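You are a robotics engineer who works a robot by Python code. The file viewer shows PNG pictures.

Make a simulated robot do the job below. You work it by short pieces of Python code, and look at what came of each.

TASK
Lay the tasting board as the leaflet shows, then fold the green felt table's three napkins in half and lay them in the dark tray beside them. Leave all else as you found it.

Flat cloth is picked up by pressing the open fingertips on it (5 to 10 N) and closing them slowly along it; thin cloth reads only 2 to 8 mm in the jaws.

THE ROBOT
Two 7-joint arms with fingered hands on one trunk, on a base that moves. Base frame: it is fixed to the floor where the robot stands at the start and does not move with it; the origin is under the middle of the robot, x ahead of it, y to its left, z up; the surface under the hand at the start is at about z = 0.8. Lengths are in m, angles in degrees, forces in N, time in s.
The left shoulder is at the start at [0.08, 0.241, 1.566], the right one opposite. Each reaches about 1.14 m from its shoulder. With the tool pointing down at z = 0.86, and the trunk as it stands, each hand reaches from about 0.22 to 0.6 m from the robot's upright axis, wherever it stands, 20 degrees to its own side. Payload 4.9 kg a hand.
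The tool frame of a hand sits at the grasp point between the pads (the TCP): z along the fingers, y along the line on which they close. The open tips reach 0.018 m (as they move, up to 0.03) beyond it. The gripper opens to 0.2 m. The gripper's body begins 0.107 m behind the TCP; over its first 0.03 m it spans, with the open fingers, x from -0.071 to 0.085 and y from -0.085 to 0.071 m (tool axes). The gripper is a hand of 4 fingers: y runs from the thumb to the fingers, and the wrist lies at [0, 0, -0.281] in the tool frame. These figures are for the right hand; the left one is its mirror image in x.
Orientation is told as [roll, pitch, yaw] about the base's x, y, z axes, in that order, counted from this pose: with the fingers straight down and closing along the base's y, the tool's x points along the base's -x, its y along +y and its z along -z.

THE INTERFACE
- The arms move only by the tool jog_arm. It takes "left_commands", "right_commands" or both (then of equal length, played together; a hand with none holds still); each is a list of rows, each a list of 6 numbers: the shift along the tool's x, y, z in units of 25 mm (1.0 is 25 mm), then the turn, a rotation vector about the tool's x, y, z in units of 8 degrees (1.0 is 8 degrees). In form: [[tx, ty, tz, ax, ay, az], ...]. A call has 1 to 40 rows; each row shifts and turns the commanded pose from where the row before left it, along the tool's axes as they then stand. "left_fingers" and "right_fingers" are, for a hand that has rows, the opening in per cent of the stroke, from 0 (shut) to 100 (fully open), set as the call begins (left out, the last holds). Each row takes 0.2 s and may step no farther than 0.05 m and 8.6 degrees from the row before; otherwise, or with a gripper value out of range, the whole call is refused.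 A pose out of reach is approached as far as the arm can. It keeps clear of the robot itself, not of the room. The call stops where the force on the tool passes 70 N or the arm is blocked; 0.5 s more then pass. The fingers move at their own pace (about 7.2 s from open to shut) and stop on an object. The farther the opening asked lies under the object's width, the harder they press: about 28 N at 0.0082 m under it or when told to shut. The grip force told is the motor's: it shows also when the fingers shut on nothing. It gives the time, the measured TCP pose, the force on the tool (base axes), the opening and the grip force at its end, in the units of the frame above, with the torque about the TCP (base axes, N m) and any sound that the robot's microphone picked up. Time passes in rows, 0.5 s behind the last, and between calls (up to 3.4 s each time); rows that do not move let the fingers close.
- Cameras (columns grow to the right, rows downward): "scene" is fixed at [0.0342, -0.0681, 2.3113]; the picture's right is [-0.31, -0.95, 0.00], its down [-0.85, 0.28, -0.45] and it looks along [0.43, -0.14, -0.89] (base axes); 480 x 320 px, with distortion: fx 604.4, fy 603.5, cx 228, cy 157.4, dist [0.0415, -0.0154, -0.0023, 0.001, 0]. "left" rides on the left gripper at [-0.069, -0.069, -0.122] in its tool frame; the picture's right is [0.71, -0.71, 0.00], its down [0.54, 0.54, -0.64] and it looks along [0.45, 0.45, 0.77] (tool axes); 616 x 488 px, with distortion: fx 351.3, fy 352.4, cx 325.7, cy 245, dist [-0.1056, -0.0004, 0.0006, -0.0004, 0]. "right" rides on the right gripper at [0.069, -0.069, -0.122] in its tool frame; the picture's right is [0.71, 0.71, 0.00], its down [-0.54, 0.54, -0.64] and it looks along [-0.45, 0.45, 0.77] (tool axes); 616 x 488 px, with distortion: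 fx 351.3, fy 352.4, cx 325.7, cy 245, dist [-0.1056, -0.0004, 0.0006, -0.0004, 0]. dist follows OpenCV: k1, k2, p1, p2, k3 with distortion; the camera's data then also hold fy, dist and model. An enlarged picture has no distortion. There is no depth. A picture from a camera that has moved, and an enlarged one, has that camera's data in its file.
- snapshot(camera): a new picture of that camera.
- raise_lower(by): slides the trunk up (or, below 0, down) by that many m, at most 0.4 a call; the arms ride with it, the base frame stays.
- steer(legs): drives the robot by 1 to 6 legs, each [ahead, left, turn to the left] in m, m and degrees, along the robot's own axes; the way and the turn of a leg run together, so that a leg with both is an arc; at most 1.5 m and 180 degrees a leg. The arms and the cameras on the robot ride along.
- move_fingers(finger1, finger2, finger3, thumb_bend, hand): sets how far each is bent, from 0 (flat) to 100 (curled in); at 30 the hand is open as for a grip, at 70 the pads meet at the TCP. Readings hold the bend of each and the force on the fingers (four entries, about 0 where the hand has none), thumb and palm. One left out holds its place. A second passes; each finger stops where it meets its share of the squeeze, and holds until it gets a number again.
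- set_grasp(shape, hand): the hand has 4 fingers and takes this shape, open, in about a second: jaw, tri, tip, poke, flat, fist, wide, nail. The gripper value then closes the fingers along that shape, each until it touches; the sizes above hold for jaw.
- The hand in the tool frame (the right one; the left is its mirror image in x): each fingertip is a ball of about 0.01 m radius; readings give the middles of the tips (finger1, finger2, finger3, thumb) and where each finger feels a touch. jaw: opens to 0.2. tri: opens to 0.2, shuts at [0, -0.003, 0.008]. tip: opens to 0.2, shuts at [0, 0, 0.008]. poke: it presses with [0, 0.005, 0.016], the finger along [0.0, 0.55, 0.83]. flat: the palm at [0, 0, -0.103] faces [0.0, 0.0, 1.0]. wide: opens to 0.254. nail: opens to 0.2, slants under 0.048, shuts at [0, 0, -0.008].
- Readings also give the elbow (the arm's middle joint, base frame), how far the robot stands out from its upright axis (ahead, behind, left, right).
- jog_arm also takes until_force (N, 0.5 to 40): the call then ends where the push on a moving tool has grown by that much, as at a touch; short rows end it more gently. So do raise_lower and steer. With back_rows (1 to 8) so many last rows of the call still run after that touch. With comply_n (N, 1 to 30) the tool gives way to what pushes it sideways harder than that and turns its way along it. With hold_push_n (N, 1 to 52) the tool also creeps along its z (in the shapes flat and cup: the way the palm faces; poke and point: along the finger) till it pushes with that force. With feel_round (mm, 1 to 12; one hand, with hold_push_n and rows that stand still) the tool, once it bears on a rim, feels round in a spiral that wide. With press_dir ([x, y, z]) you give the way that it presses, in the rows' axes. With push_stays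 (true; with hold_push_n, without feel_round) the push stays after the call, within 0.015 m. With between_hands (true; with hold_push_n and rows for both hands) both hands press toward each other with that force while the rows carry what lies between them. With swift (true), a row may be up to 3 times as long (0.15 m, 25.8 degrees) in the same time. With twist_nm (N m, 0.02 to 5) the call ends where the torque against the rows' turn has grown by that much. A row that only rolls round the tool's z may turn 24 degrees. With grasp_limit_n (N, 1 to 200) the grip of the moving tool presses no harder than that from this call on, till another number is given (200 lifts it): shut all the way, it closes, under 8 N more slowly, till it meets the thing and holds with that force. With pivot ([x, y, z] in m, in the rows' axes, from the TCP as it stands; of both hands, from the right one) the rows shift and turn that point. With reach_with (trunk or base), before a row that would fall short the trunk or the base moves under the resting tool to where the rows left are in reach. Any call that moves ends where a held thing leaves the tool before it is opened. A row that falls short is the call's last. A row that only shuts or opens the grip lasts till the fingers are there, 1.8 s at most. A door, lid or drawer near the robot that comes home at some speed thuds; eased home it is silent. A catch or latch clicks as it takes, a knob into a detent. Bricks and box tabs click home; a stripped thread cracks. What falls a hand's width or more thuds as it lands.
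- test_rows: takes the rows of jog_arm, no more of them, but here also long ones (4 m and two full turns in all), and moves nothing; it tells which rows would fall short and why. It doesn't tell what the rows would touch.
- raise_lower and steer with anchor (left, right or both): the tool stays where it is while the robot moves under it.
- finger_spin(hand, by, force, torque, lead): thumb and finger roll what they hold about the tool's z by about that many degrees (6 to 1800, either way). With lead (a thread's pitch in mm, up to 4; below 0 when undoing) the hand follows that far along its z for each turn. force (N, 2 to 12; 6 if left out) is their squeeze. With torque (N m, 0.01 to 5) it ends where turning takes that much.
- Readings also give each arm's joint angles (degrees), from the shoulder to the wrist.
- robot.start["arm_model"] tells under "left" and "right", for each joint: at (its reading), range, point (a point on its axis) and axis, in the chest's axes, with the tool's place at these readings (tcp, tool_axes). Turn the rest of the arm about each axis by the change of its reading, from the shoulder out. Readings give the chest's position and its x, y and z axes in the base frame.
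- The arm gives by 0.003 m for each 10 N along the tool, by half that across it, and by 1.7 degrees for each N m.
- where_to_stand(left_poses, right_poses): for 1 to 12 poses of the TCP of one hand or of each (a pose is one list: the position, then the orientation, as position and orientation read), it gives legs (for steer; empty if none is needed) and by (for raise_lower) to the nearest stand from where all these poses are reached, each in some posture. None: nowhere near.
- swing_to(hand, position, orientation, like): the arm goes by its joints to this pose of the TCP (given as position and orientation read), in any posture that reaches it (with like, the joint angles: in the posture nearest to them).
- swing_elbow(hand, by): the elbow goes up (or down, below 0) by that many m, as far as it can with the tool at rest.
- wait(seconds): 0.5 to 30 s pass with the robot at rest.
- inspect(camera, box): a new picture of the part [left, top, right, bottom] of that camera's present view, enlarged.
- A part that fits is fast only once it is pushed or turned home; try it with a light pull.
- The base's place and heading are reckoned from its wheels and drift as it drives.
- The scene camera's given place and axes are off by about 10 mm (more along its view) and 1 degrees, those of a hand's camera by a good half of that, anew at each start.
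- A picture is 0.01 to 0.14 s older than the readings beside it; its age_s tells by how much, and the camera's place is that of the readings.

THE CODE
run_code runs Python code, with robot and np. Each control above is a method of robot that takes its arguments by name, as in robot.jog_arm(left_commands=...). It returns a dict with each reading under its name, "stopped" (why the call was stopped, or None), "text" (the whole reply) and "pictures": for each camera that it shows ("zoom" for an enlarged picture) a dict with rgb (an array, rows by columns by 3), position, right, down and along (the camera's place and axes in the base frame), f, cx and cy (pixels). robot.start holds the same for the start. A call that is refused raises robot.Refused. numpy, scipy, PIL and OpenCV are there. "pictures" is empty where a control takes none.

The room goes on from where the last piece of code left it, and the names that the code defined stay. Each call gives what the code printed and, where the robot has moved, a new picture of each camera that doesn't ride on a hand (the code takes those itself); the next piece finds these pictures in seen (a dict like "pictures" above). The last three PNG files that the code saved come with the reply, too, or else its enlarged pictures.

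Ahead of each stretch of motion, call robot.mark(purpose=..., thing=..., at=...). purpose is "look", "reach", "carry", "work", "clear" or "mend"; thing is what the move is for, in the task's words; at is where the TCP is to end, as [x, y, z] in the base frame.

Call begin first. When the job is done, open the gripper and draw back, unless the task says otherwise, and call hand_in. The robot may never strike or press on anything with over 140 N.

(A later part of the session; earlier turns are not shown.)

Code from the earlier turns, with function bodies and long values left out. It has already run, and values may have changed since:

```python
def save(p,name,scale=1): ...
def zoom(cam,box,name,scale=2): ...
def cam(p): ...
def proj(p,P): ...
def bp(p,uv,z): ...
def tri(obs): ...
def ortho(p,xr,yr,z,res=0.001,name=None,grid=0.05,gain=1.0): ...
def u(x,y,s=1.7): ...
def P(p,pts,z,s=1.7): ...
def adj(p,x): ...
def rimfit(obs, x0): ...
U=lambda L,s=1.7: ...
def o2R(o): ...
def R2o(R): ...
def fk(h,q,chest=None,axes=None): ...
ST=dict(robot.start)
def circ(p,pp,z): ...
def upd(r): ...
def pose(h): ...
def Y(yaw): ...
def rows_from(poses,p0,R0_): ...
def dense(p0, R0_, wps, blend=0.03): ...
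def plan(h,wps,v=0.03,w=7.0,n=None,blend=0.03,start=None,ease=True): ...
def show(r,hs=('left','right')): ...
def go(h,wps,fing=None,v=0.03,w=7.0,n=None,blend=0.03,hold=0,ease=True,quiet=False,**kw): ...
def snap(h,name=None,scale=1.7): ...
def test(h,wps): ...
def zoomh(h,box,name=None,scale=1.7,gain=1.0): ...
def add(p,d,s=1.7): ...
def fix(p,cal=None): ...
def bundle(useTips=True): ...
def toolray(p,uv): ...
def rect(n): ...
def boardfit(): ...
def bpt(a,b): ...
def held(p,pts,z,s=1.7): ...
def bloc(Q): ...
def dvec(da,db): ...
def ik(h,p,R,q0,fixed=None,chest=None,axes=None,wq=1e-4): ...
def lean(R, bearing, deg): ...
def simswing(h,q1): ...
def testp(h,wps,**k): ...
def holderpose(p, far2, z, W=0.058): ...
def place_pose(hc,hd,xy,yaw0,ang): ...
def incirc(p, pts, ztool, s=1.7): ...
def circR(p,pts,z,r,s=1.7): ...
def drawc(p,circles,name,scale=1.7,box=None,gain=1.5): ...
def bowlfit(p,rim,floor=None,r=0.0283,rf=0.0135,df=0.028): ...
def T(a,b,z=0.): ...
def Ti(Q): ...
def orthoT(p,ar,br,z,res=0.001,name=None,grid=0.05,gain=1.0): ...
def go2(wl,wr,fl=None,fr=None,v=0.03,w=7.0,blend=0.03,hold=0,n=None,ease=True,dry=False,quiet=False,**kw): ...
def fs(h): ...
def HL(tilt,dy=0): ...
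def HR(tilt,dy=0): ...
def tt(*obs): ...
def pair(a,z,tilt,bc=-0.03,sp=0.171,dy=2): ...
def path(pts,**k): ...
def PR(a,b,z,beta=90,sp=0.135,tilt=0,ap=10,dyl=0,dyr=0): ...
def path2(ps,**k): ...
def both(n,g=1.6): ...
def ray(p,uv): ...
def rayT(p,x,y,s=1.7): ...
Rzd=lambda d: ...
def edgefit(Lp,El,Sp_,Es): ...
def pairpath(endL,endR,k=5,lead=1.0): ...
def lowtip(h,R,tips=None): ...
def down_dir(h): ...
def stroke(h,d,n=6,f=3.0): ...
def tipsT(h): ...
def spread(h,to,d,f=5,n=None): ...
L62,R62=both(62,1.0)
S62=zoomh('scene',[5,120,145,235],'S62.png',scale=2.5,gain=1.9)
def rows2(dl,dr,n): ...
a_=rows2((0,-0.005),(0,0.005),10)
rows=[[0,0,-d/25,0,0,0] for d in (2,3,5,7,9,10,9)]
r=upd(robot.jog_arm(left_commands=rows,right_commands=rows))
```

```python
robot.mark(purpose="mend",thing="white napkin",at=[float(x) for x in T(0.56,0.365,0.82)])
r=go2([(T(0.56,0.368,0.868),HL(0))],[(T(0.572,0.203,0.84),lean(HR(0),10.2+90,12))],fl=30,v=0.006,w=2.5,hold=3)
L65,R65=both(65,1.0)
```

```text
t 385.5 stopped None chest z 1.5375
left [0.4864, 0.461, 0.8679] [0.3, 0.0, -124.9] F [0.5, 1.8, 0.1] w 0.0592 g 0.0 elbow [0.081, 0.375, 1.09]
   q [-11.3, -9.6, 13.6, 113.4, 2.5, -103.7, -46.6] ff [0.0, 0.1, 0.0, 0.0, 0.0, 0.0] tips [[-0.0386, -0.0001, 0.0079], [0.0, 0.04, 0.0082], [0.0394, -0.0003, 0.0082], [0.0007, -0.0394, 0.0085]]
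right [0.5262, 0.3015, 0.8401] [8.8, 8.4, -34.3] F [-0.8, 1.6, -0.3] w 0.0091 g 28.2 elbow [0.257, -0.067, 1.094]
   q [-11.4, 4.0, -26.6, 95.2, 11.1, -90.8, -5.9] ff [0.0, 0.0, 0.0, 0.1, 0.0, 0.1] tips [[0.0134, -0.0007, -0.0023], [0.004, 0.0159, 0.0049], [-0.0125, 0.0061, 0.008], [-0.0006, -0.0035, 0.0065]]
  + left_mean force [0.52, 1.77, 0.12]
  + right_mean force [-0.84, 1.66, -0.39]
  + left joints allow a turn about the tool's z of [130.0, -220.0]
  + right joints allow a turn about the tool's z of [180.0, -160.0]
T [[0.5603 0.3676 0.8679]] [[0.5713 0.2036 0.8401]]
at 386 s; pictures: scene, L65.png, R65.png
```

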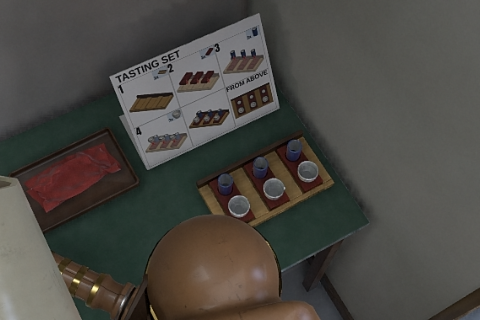

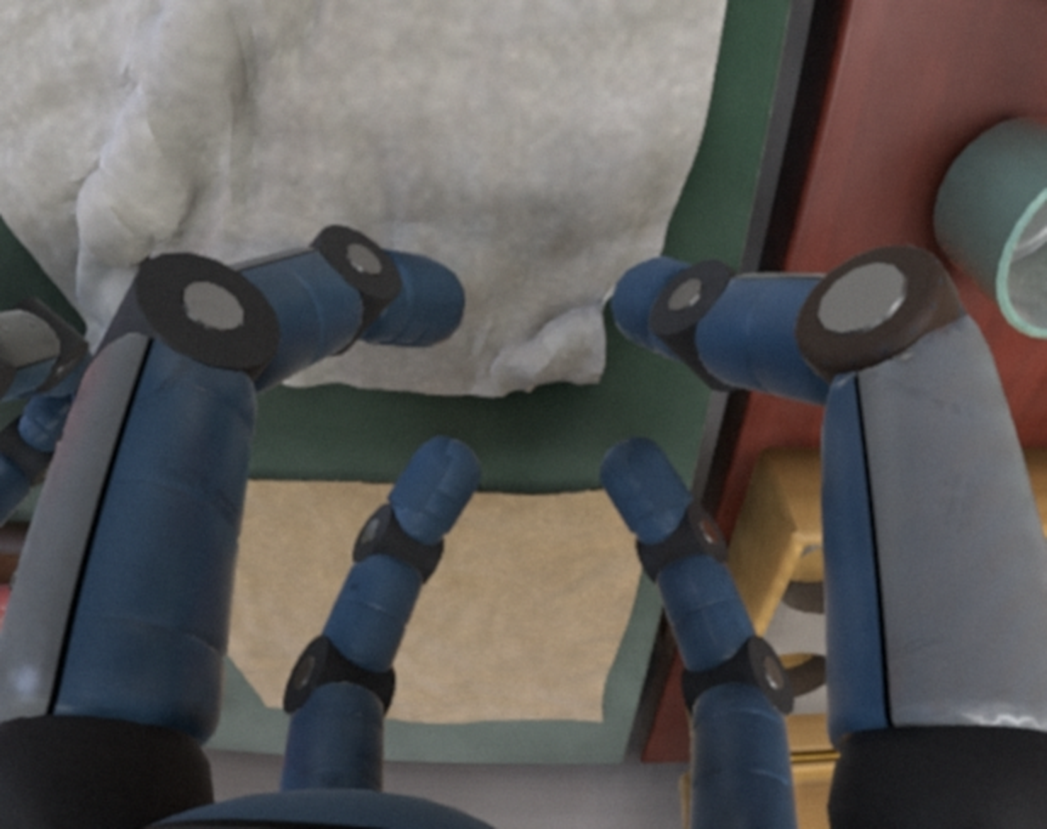

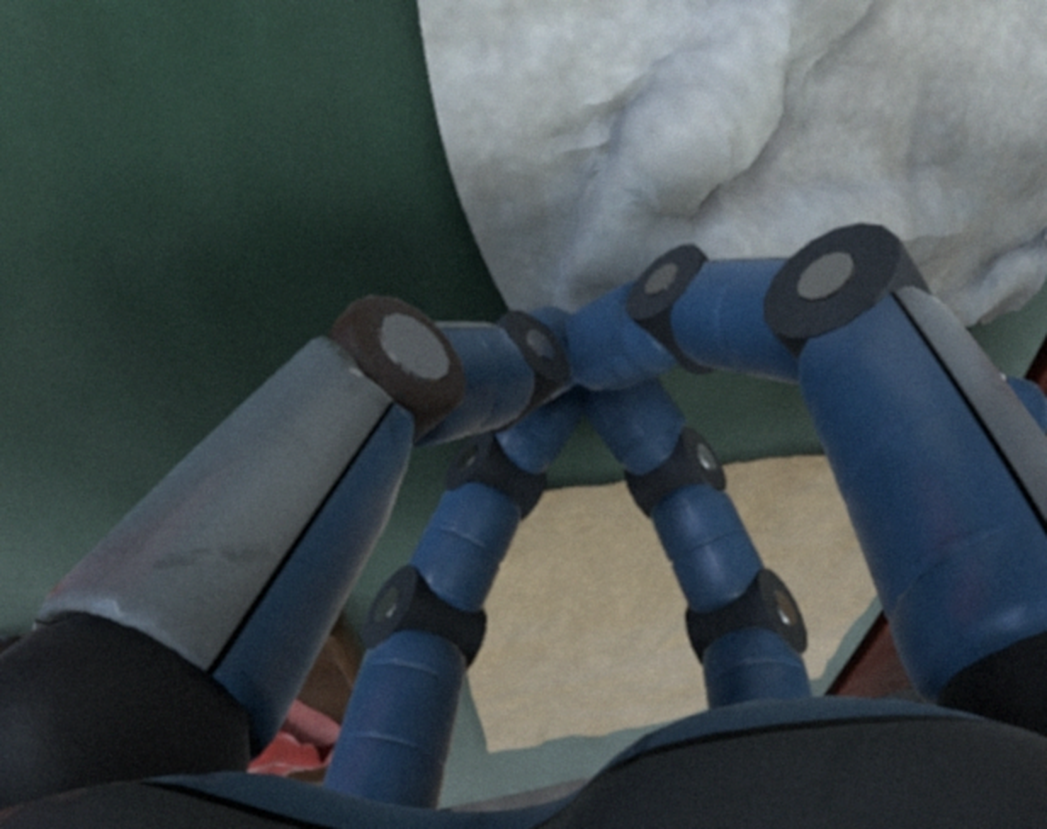

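```python
c=Ti(P(fix(L65),[(600,383),(500,397),(420,392),(607,300),(665,250)],0.804)); print(c)
L65z=zoomh('left',[240,130,420,260],'L65z.png',scale=1.5,gain=1.3)
```

```text
[[0.5955 0.3901 0.804 ]
 [0.6024 0.3515 0.804 ]
 [0.5999 0.3205 0.804 ]
 [0.5599 0.3907 0.804 ]
 [0.5412 0.4088 0.804 ]]
at 386 s; pictures: L65z.png
```

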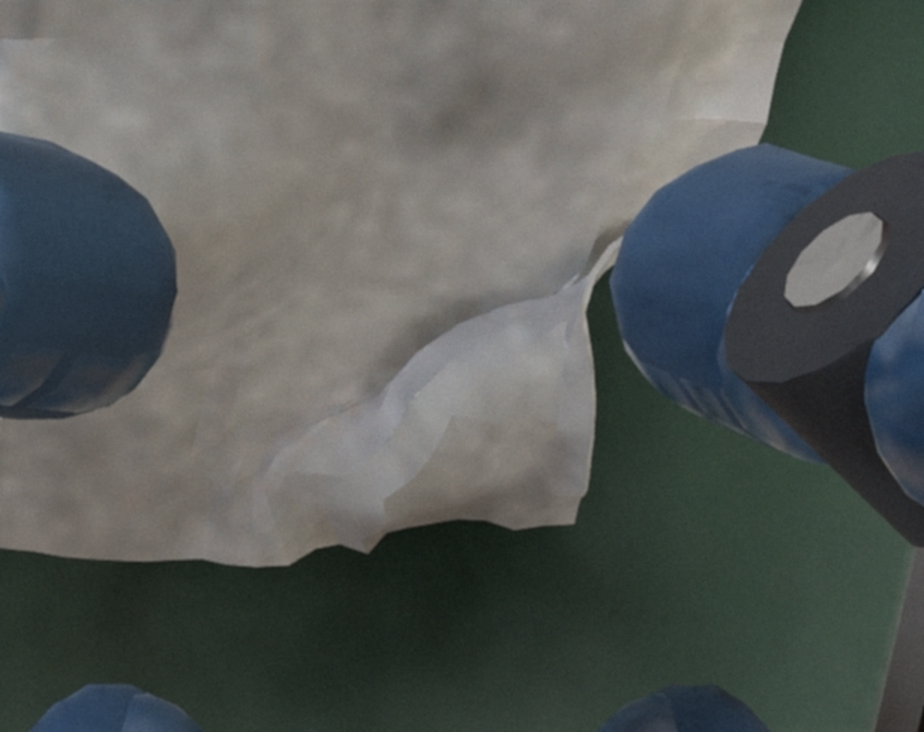

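```python
r=go2([(T(0.5635,0.3595,0.8225),HL(0))],[(T(0.572,0.214,0.838),lean(HR(0),10.2+90,12))],fl=29,v=0.014,quiet=True)
r=go('left',[],hold=3,hold_push_n=8,quiet=True)
r=go('left',[],hold=5,fing=0,hold_push_n=8)
L66=snap('left'); save(L66,'L66.png',1.7)
```

```text
t 391.5 stopped None chest z 1.5375
left [0.4905, 0.4534, 0.8195] [-0.3, -0.2, -124.9] F [-0.2, 1.2, 6.3] w 0.0256 g 28.7 elbow [0.083, 0.375, 1.09]
   q [-11.8, -9.4, 12.6, 106.5, 1.9, -97.5, -45.5] ff [0.1, 0.0, 0.0, 0.0, 0.0, 0.1] tips [[-0.0146, -0.0002, 0.0053], [0.0006, 0.0175, 0.0056], [0.004, -0.0013, 0.0083], [0.0, -0.0199, 0.004]]
  + left_mean force [-0.32, 1.22, 7.21]
  + right_mean force [-1.45, -0.49, -0.94]
  + left joints allow a turn about the tool's z of [130.0, -220.0]
at 392 s; pictures: scene, L66.png
```

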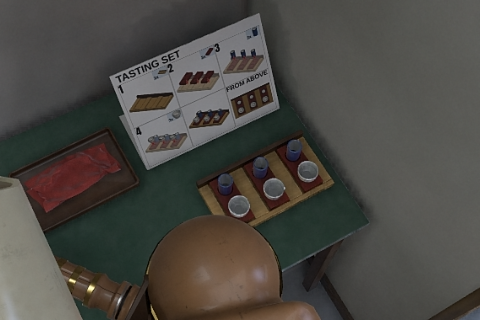

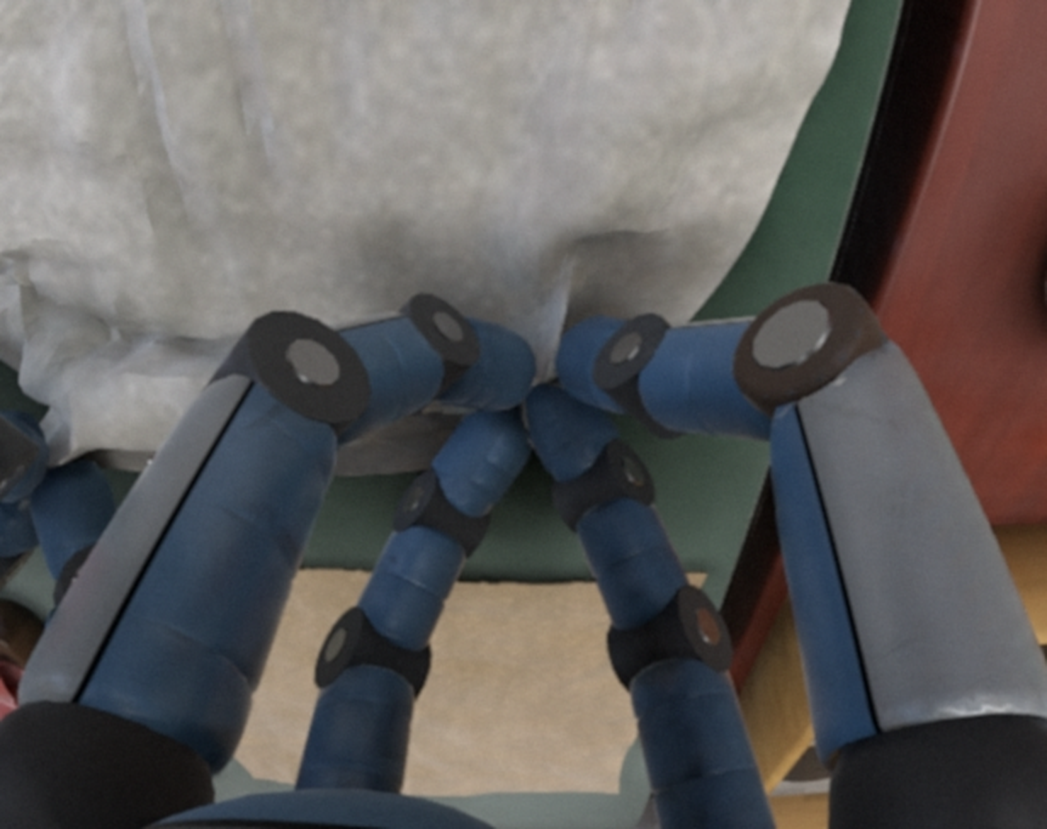

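```python
k=dict(sp=0.149,ap=10)
p1=PR(0.568,0.287,0.865,tilt=0,**k)
robot.mark(purpose="carry",thing="white napkin",at=[float(x) for x in PR(0.85,-0.025,1.075,tilt=25,**k)[0][0]])
r=path2([p1],n=7,quiet=True); print(r['stopped'],ST['left_width'],ST['right_width'],ST['left_gripper_force'],ST['right_gripper_force'])
ps=[PR(0.60,0.225,0.96,tilt=14,**k),PR(0.68,0.08,1.06,tilt=28,**k),PR(0.78,-0.015,1.08,tilt=26,**k),PR(0.85,-0.025,1.075,tilt=22,**k)]
print(path2(ps,v=0.025,w=5,dry=True))
L67,R67=both(67,1.0)
```

```text
None 0.0238 0.0091 28.1 28.5
(23, ['every row is in reach'])
at 394 s; pictures: scene, L67.png, R67.png
```

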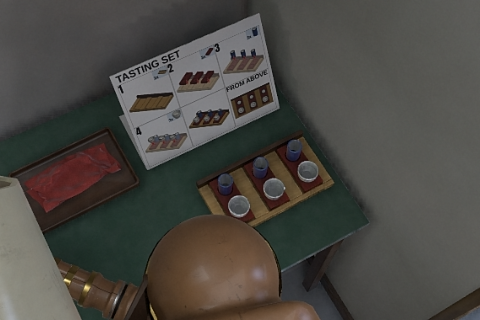

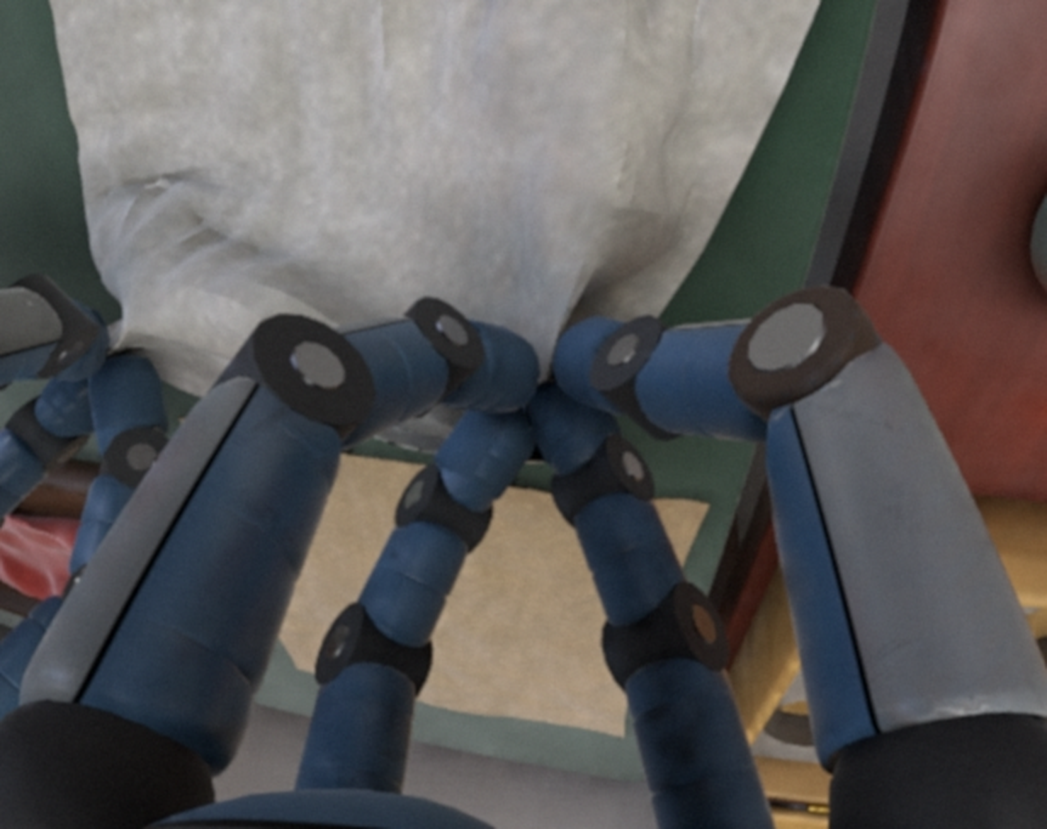

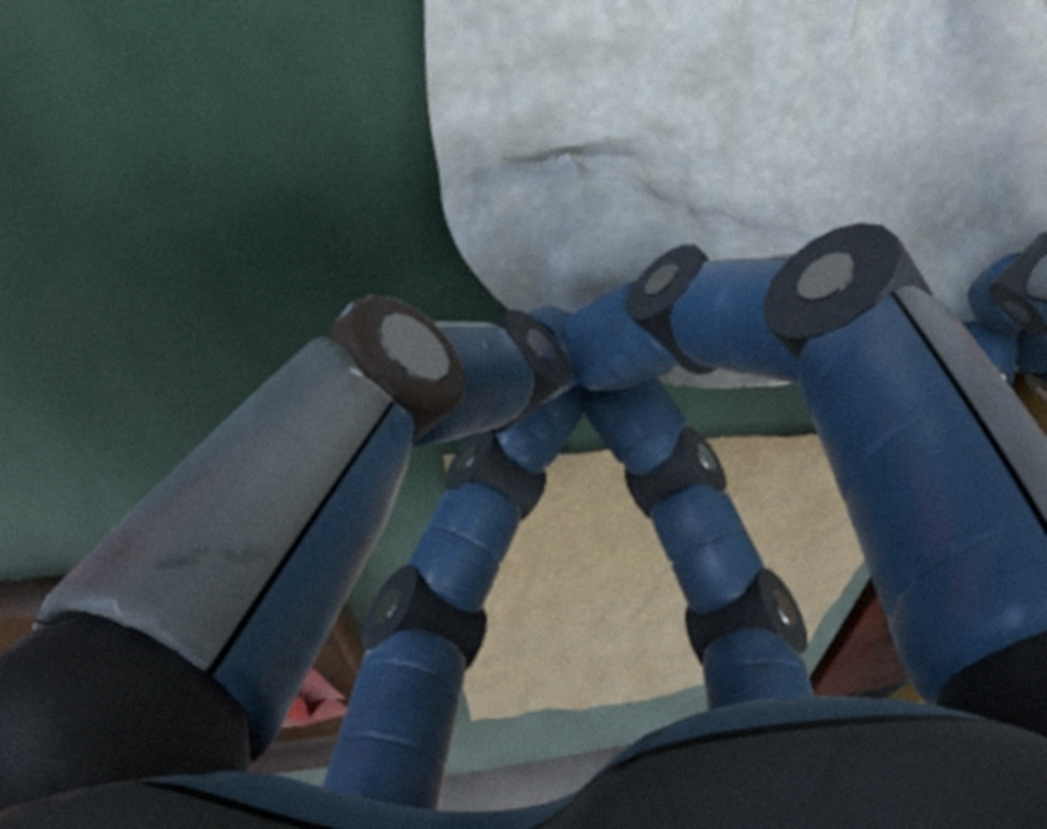

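```python
r=path2(ps,v=0.025,w=5,hold=2)
L68,R68=both(68,1.0)
S68=zoomh('scene',[0,90,150,220],'S68.png',scale=2.5,gain=1.3)
```

```text
t 399.6 stopped None chest z 1.5375
left [0.8281, 0.2003, 1.0749] [22.9, 7.9, -121.2] F [0.5, 0.3, 0.3] w 0.0204 g 28.7 elbow [0.347, 0.318, 1.156]
   q [-21.2, 26.5, -2.8, 94.7, 1.0, -96.8, -18.7] ff [0.0, 0.1, 0.1, 0.0, 0.0, 0.0] tips [[-0.0136, -0.0001, 0.0062], [-0.0035, 0.0098, 0.0018], [0.0043, -0.0041, 0.0099], [0.0001, -0.0193, 0.0047]]
right [0.8535, 0.0524, 1.0758] [23.3, -8.1, -38.5] F [-0.7, 0.0, -2.9] w 0.009 g 27.8 elbow [0.396, -0.09, 1.134]
   q [6.1, 20.6, -7.4, 104.2, 11.7, -101.1, -37.0] ff [0.0, 0.1, 0.0, 0.0, 0.1, 0.0] tips [[0.0134, -0.0007, -0.0023], [0.004, 0.0159, 0.0049], [-0.0105, 0.006, 0.0086], [-0.0006, -0.0035, 0.0065]]
  + left_mean force [0.09, 1.31, -0.18]
  + right_mean force [-0.45, -0.33, -2.13]
  + left joints allow a turn about the tool's z of [230.0, -270.0]
  + right joints allow a turn about the tool's z of [300.0, -230.0]
T [[0.8505 0.0505 1.0749]] [[ 0.8493 -0.0996  1.0758]]
at 401 s; pictures: scene, L68.png, R68.png, S68.png
```

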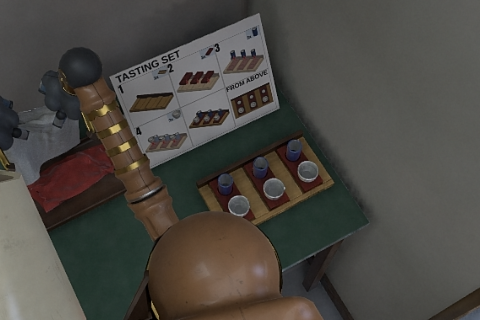

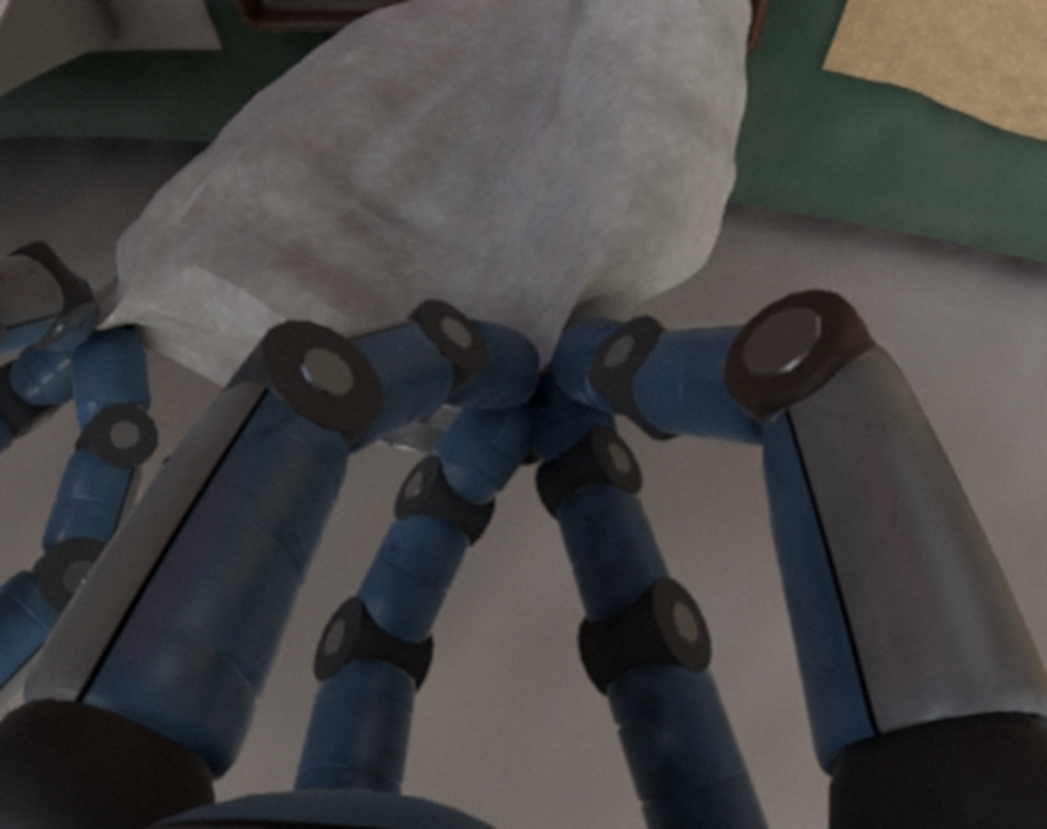

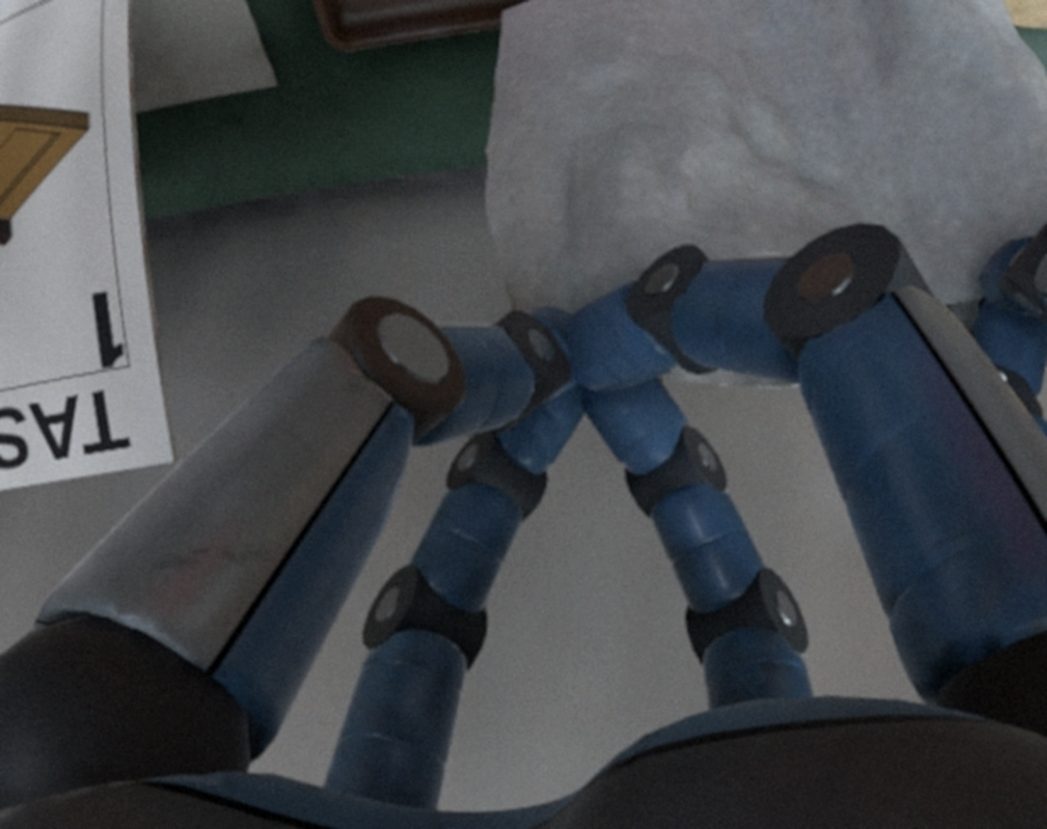

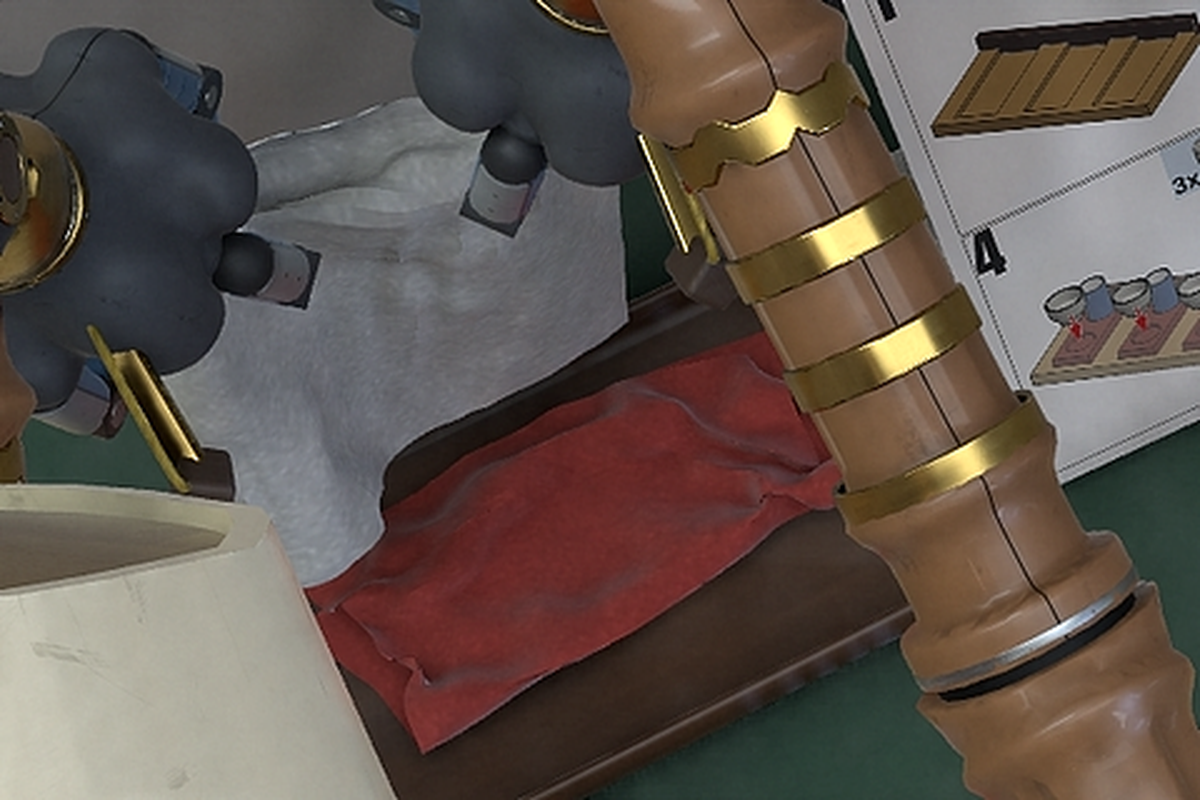

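```python
L68z=zoomh('left',[40,0,480,230],'L68z.png',scale=1.8,gain=1.5)
R68z=zoomh('right',[250,0,616,230],'R68z.png',scale=1.8,gain=1.6)
S68z=zoomh('scene',[0,105,95,195],'S68z.png',scale=2.5,gain=1.6)
print(tt((R68,(503,10),1.7),(S68,(628,320),2.5)))
```

```text
(array([ 0.8742, -0.0858,  0.8454]), np.float64(0.0003))
at 402 s; pictures: L68z.png, R68z.png, S68z.png
```

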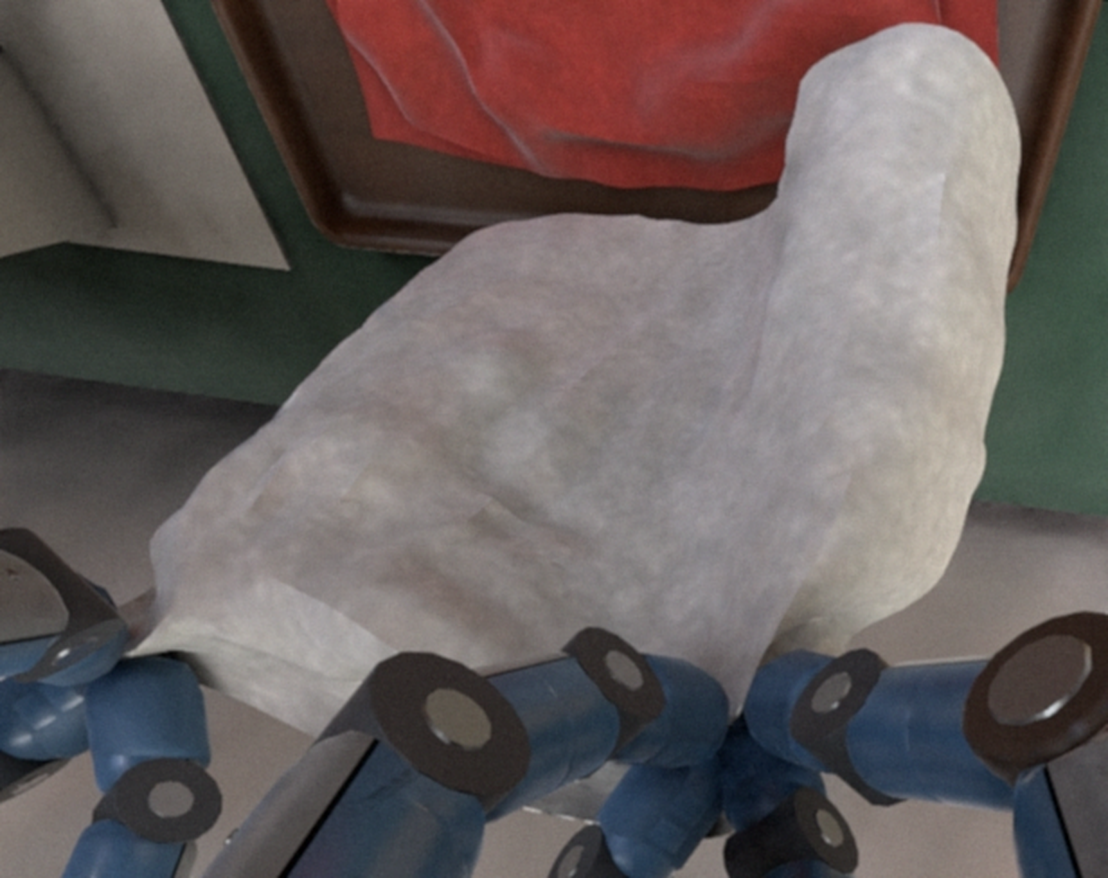

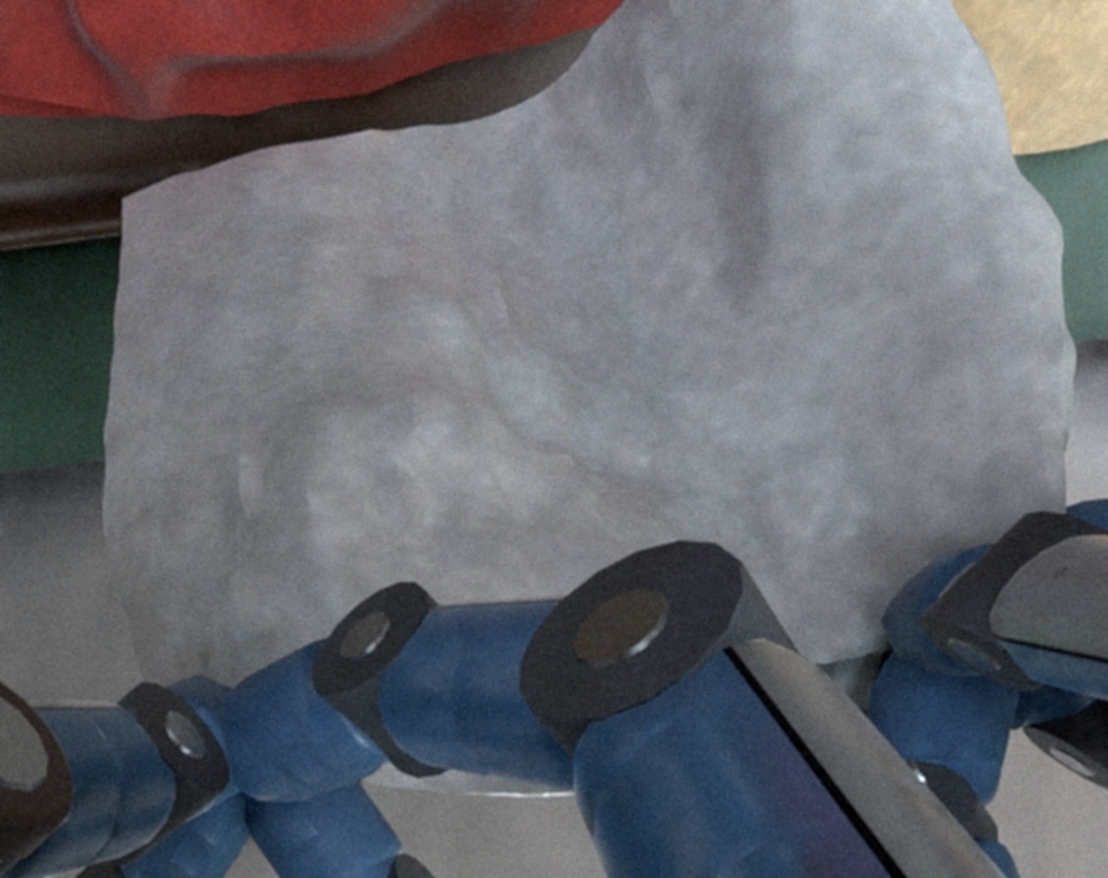

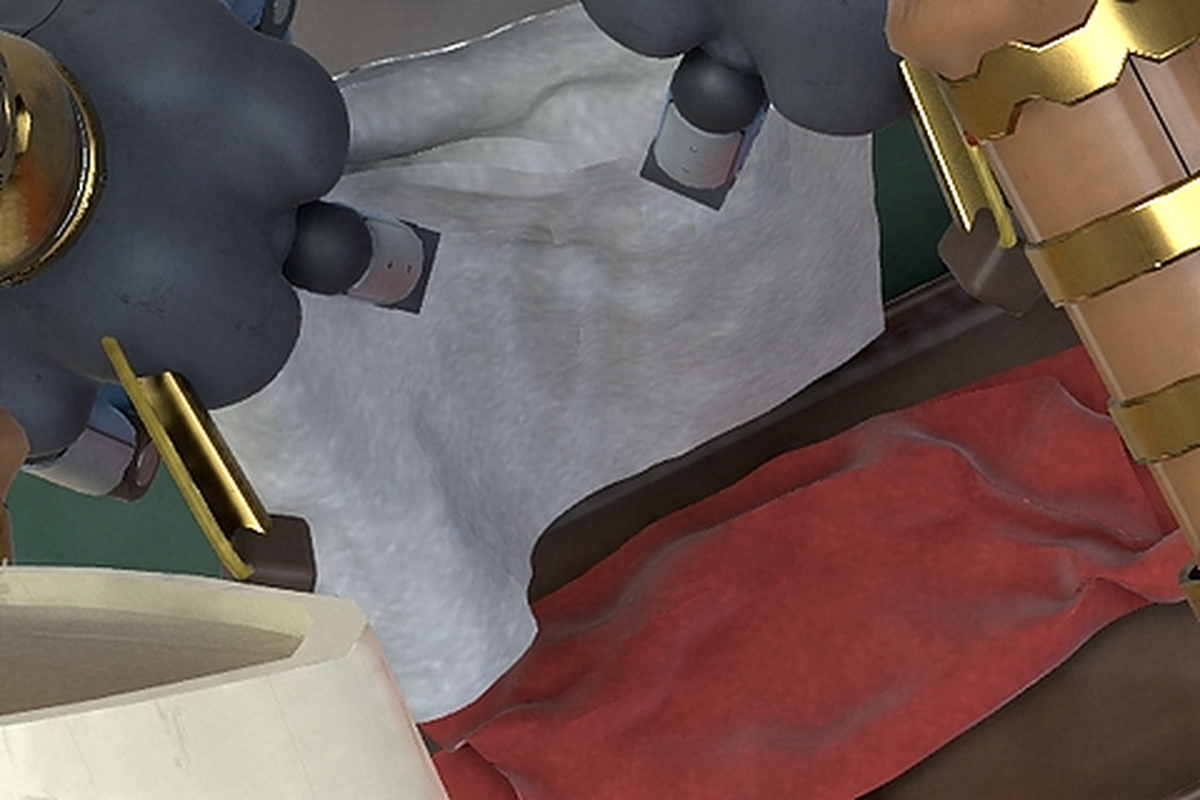

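```python
def curvefit(pa,sa,Ea,pb,sb,Eb):
    Eb=np.array(Eb,float); Ebd=np.vstack([np.linspace(Eb[i],Eb[i+1],12) for i in range(len(Eb)-1)])
    for e in Ea:
        best=min(((tt((pa,tuple(e),sa),(pb,tuple(s_),sb)),tuple(s_)) for s_ in Ebd),key=lambda t:t[0][1])
        print(e,best[0],np.round(best[1]))
Es=[(885,328),(800,393),(690,455),(590,495),(540,535),(530,590),(537,630),(480,695),(420,722)]
curvefit(R68z,1.8,[(124,198),(250,152),(375,130),(470,122),(545,90),(590,38),(620,3)],S68z,2.5,Es)
print()
curvefit(L68z,1.8,[(470,235),(620,214),(740,222),(780,190),(790,130),(802,75),(860,42),(920,23)],S68z,2.5,Es)
print(tt((R68z,(124,198),1.8),(L68z,(470,235),1.8)),tt((R68z,(375,130),1.8),(L68z,(635,216),1.8)),tt((R68z,(545,90),1.8),(L68z,(770,208),1.8)))
```

```text
(124, 198) (array([ 0.8707, -0.0864,  0.8509]), np.float64(0.0)) [885. 328.]
(250, 152) (array([ 0.8592, -0.0483,  0.8556]), np.float64(0.0003)) [780. 404.]
(375, 130) (array([ 0.8578, -0.0093,  0.8535]), np.float64(0.0002)) [663. 466.]
(470, 122) (array([0.8652, 0.0281, 0.8369]), np.float64(0.0006)) [554. 524.]
(545, 90) (array([0.8243, 0.0095, 0.9148]), np.float64(0.0007)) [590. 495.]
(590, 38) (array([ 0.8007, -0.004 ,  0.9529]), np.float64(0.0001)) [626. 480.]
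(620, 3) (array([ 0.7873, -0.0133,  0.9755]), np.float64(0.0001)) [654. 470.]

(470, 235) (array([ 0.8571, -0.0808,  0.8713]), np.float64(0.0001)) [870. 340.]
(620, 214) (array([ 0.8386, -0.0195,  0.8855]), np.float64(0.0)) [690. 455.]
(740, 222) (array([0.8347, 0.0205, 0.8907]), np.float64(0.0002)) [563. 517.]
(780, 190) (array([0.8252, 0.0325, 0.8907]), np.float64(0.0001)) [535. 560.]
(790, 130) (array([0.8045, 0.0366, 0.9066]), np.float64(0.0002)) [532. 601.]
(802, 75) (array([0.7927, 0.0387, 0.9099]), np.float64(0.0005)) [537. 630.]
(860, 42) (array([0.7854, 0.0522, 0.9105]), np.float64(0.0003)) [501. 671.]
(920, 23) (array([0.7804, 0.0659, 0.9128]), np.float64(0.0003)) [458. 705.]
(array([ 0.8649, -0.0873,  0.8594]), np.float64(0.0015)) (array([ 0.8455, -0.0177,  0.876 ]), np.float64(0.002)) (array([0.8379, 0.028 , 0.8796]), np.float64(0.0023))
at 402 s; pictures: none, as the robot has not moved
```

```python
def PW(a,z,tilt,br=-0.13,sp=0.145,dz=0.04,da=0.0,apl=18,apr=-3):
    return (T(a+da,br+sp,z-dz),lean(HL(tilt),10.2-90,apl)),(T(a,br,z),lean(HR(tilt),10.2+90,apr))
ps=[PW(0.92,1.085,27,br=-0.118,sp=0.147,dz=0.025,apl=15,apr=2),PW(0.96,1.055,32),PW(0.945,1.022,31),PW(0.865,1.015,24),PW(0.80,0.995,16),PW(0.765,0.965,10),PW(0.75,0.932,6)]
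print(path2(ps,v=0.018,w=5,dry=True))
robot.mark(purpose="work",thing="white napkin",at=[float(x) for x in ps[-1][0][0]])
r=path2(ps,v=0.018,w=5,blend=0.02)
L69,R69=both(69,1.2)
S69=zoomh('scene',[10,120,130,225],'S69.png',scale=2.5,gain=1.5)
```

```text
(24, ['every row is in reach'])
t 406.9 stopped None chest z 1.5375
left [0.7354, 0.1472, 0.8923] [16.9, -8.4, -124.9] F [0.6, 0.8, -0.1] w 0.0203 g 27.9 elbow [0.286, 0.327, 1.124]
   q [-22.3, 17.5, -2.0, 83.3, 14.1, -87.4, -18.6] ff [0.0, 0.0, 0.0, 0.1, 0.1, 0.1] tips [[-0.0136, -0.0001, 0.0062], [-0.0038, 0.0107, 0.0018], [0.0043, -0.0041, 0.0099], [0.0, -0.0194, 0.0041]]
right [0.7609, 0.0046, 0.9319] [1.8, -6.5, -34.7] F [0.0, 0.4, -1.6] w 0.009 g 28.4 elbow [0.338, -0.093, 1.11]
   q [6.7, 12.7, -11.8, 97.6, -1.3, -104.4, -40.7] ff [0.0, 0.0, 0.0, 0.1, 0.0, 0.1] tips [[0.0134, -0.0007, -0.0023], [0.0044, 0.0161, 0.0034], [-0.0105, 0.006, 0.0086], [-0.0006, -0.0035, 0.0065]]
  + left joints allow a turn about the tool's z of [160.0, -200.0]
  + right joints allow a turn about the tool's z of [220.0, -140.0]
T [[0.7498 0.0146 0.8923]] [[ 0.7497 -0.1302  0.9319]]
at 407 s; pictures: scene, L69.png, R69.png, S69.png
```

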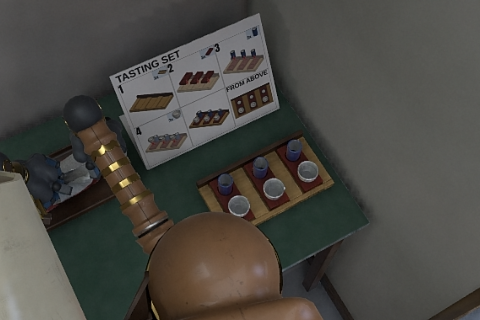

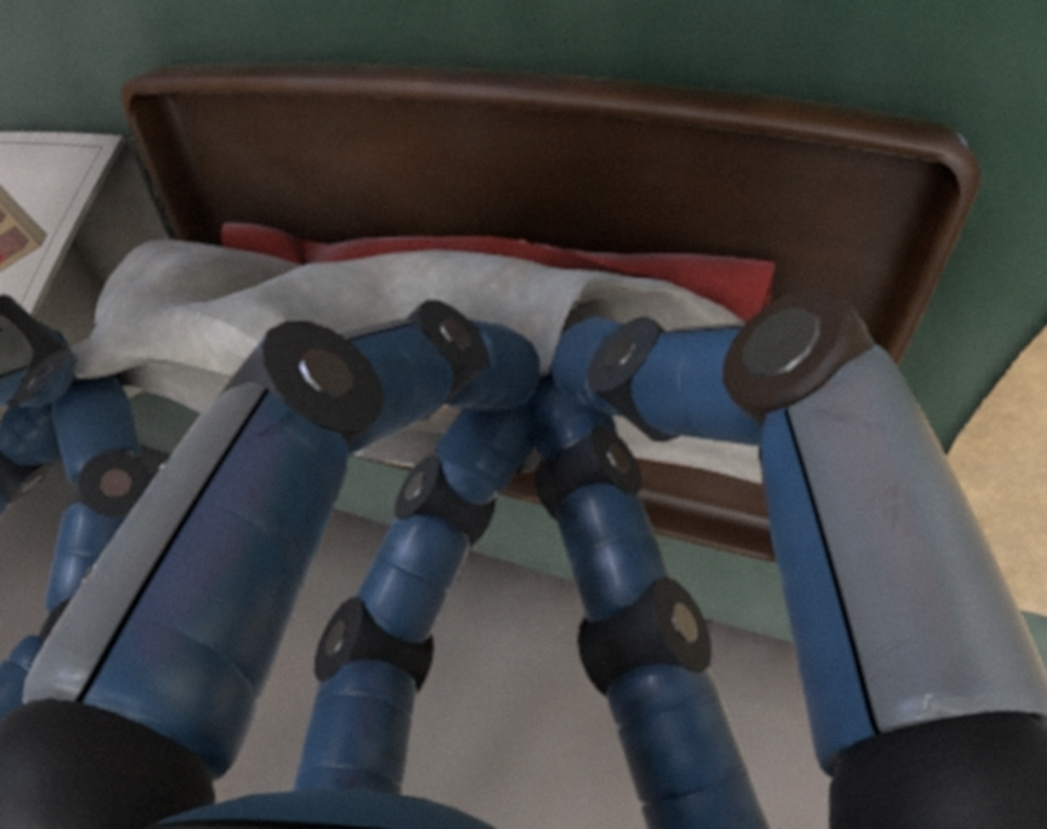

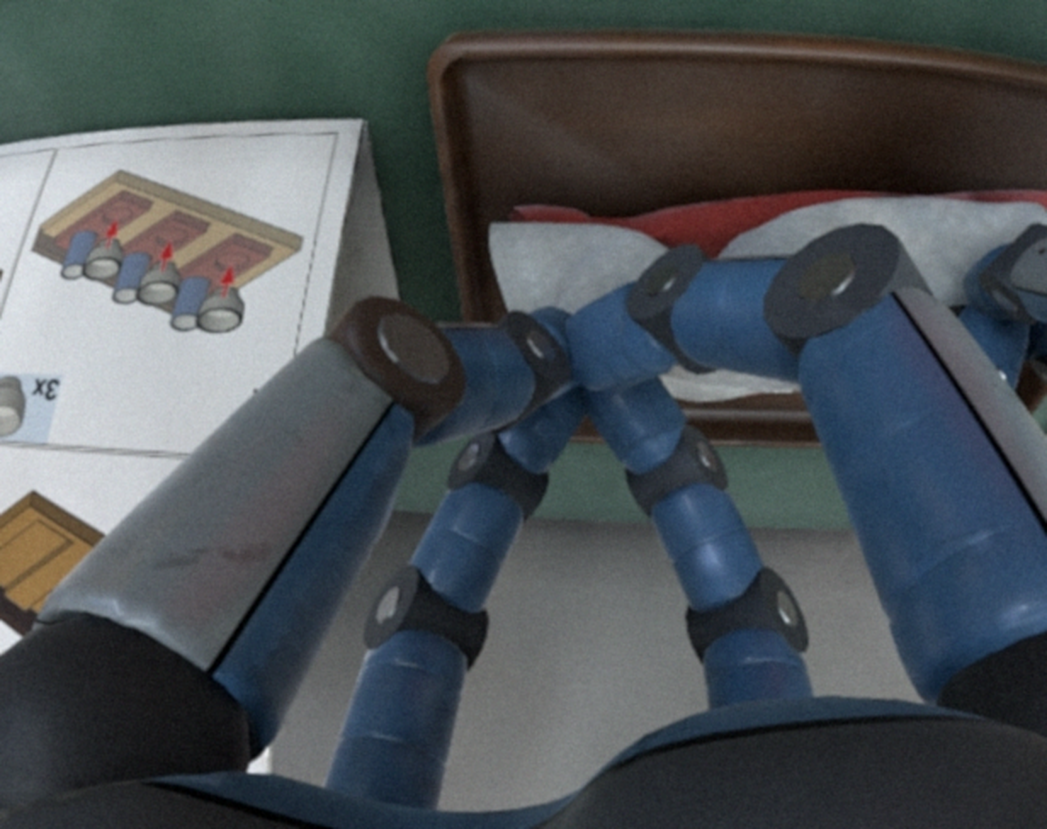

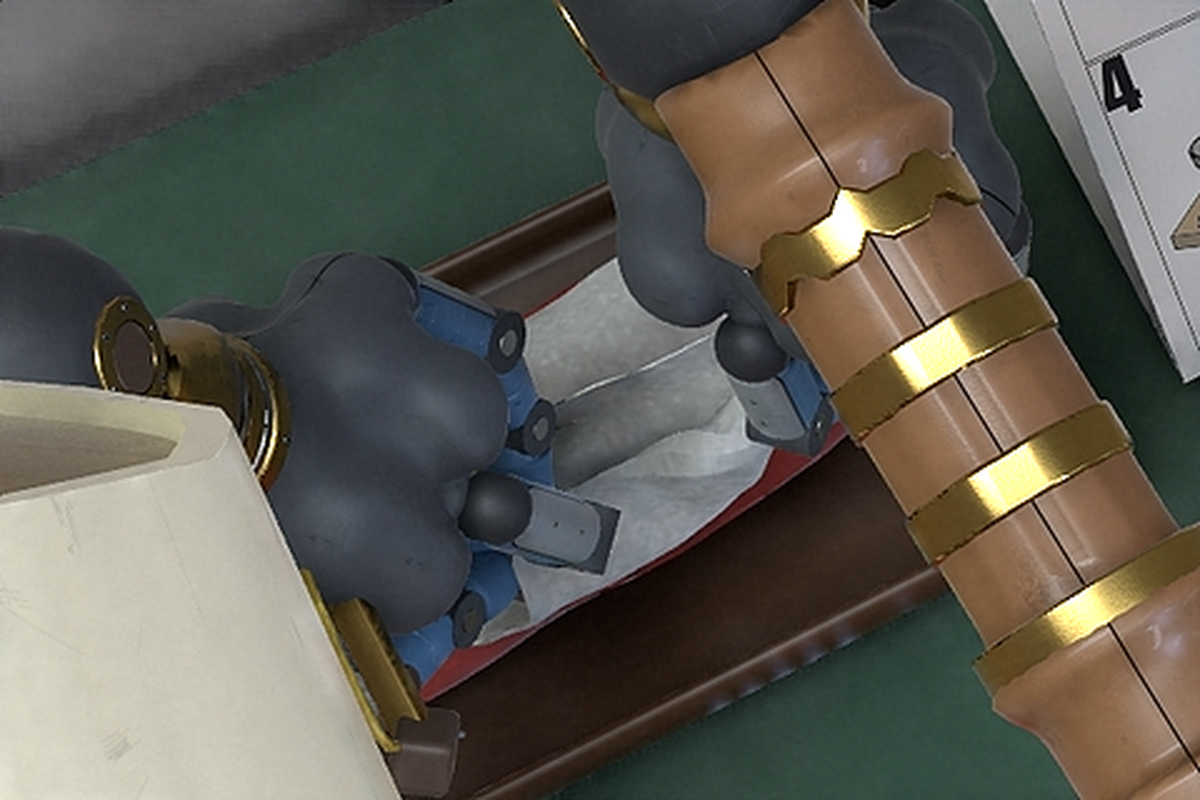

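```python
print('scene',Ti(P(fix(S69),[(525,320),(570,290),(615,260)],0.814,s=2.5)))
print('left',Ti(P(fix(L69),[(645,460),(700,468),(760,485),(360,457),(410,467)],0.814)))
print('right',Ti(P(fix(R69),[(685,400),(720,400),(760,393),(797,392)],0.814)))
L69z=zoomh('left',[190,200,480,330],'L69z.png',scale=1.8,gain=1.8)
R69z=zoomh('right',[270,170,490,290],'R69z.png',scale=1.8,gain=1.8)
```

```text
scene [[ 0.8601 -0.0152  0.814 ]
 [ 0.8636 -0.034   0.814 ]
 [ 0.8672 -0.0529  0.814 ]]
left [[ 0.845   0.039   0.814 ]
 [ 0.8416  0.0638  0.814 ]
 [ 0.8434  0.091   0.814 ]
 [ 0.9015 -0.1232  0.814 ]
 [ 0.8979 -0.0897  0.814 ]]
right [[ 0.8686 -0.0697  0.814 ]
 [ 0.8676 -0.0512  0.814 ]
 [ 0.8614 -0.0312  0.814 ]
 [ 0.8597 -0.0119  0.814 ]]
at 407 s; pictures: L69z.png, R69z.png
```

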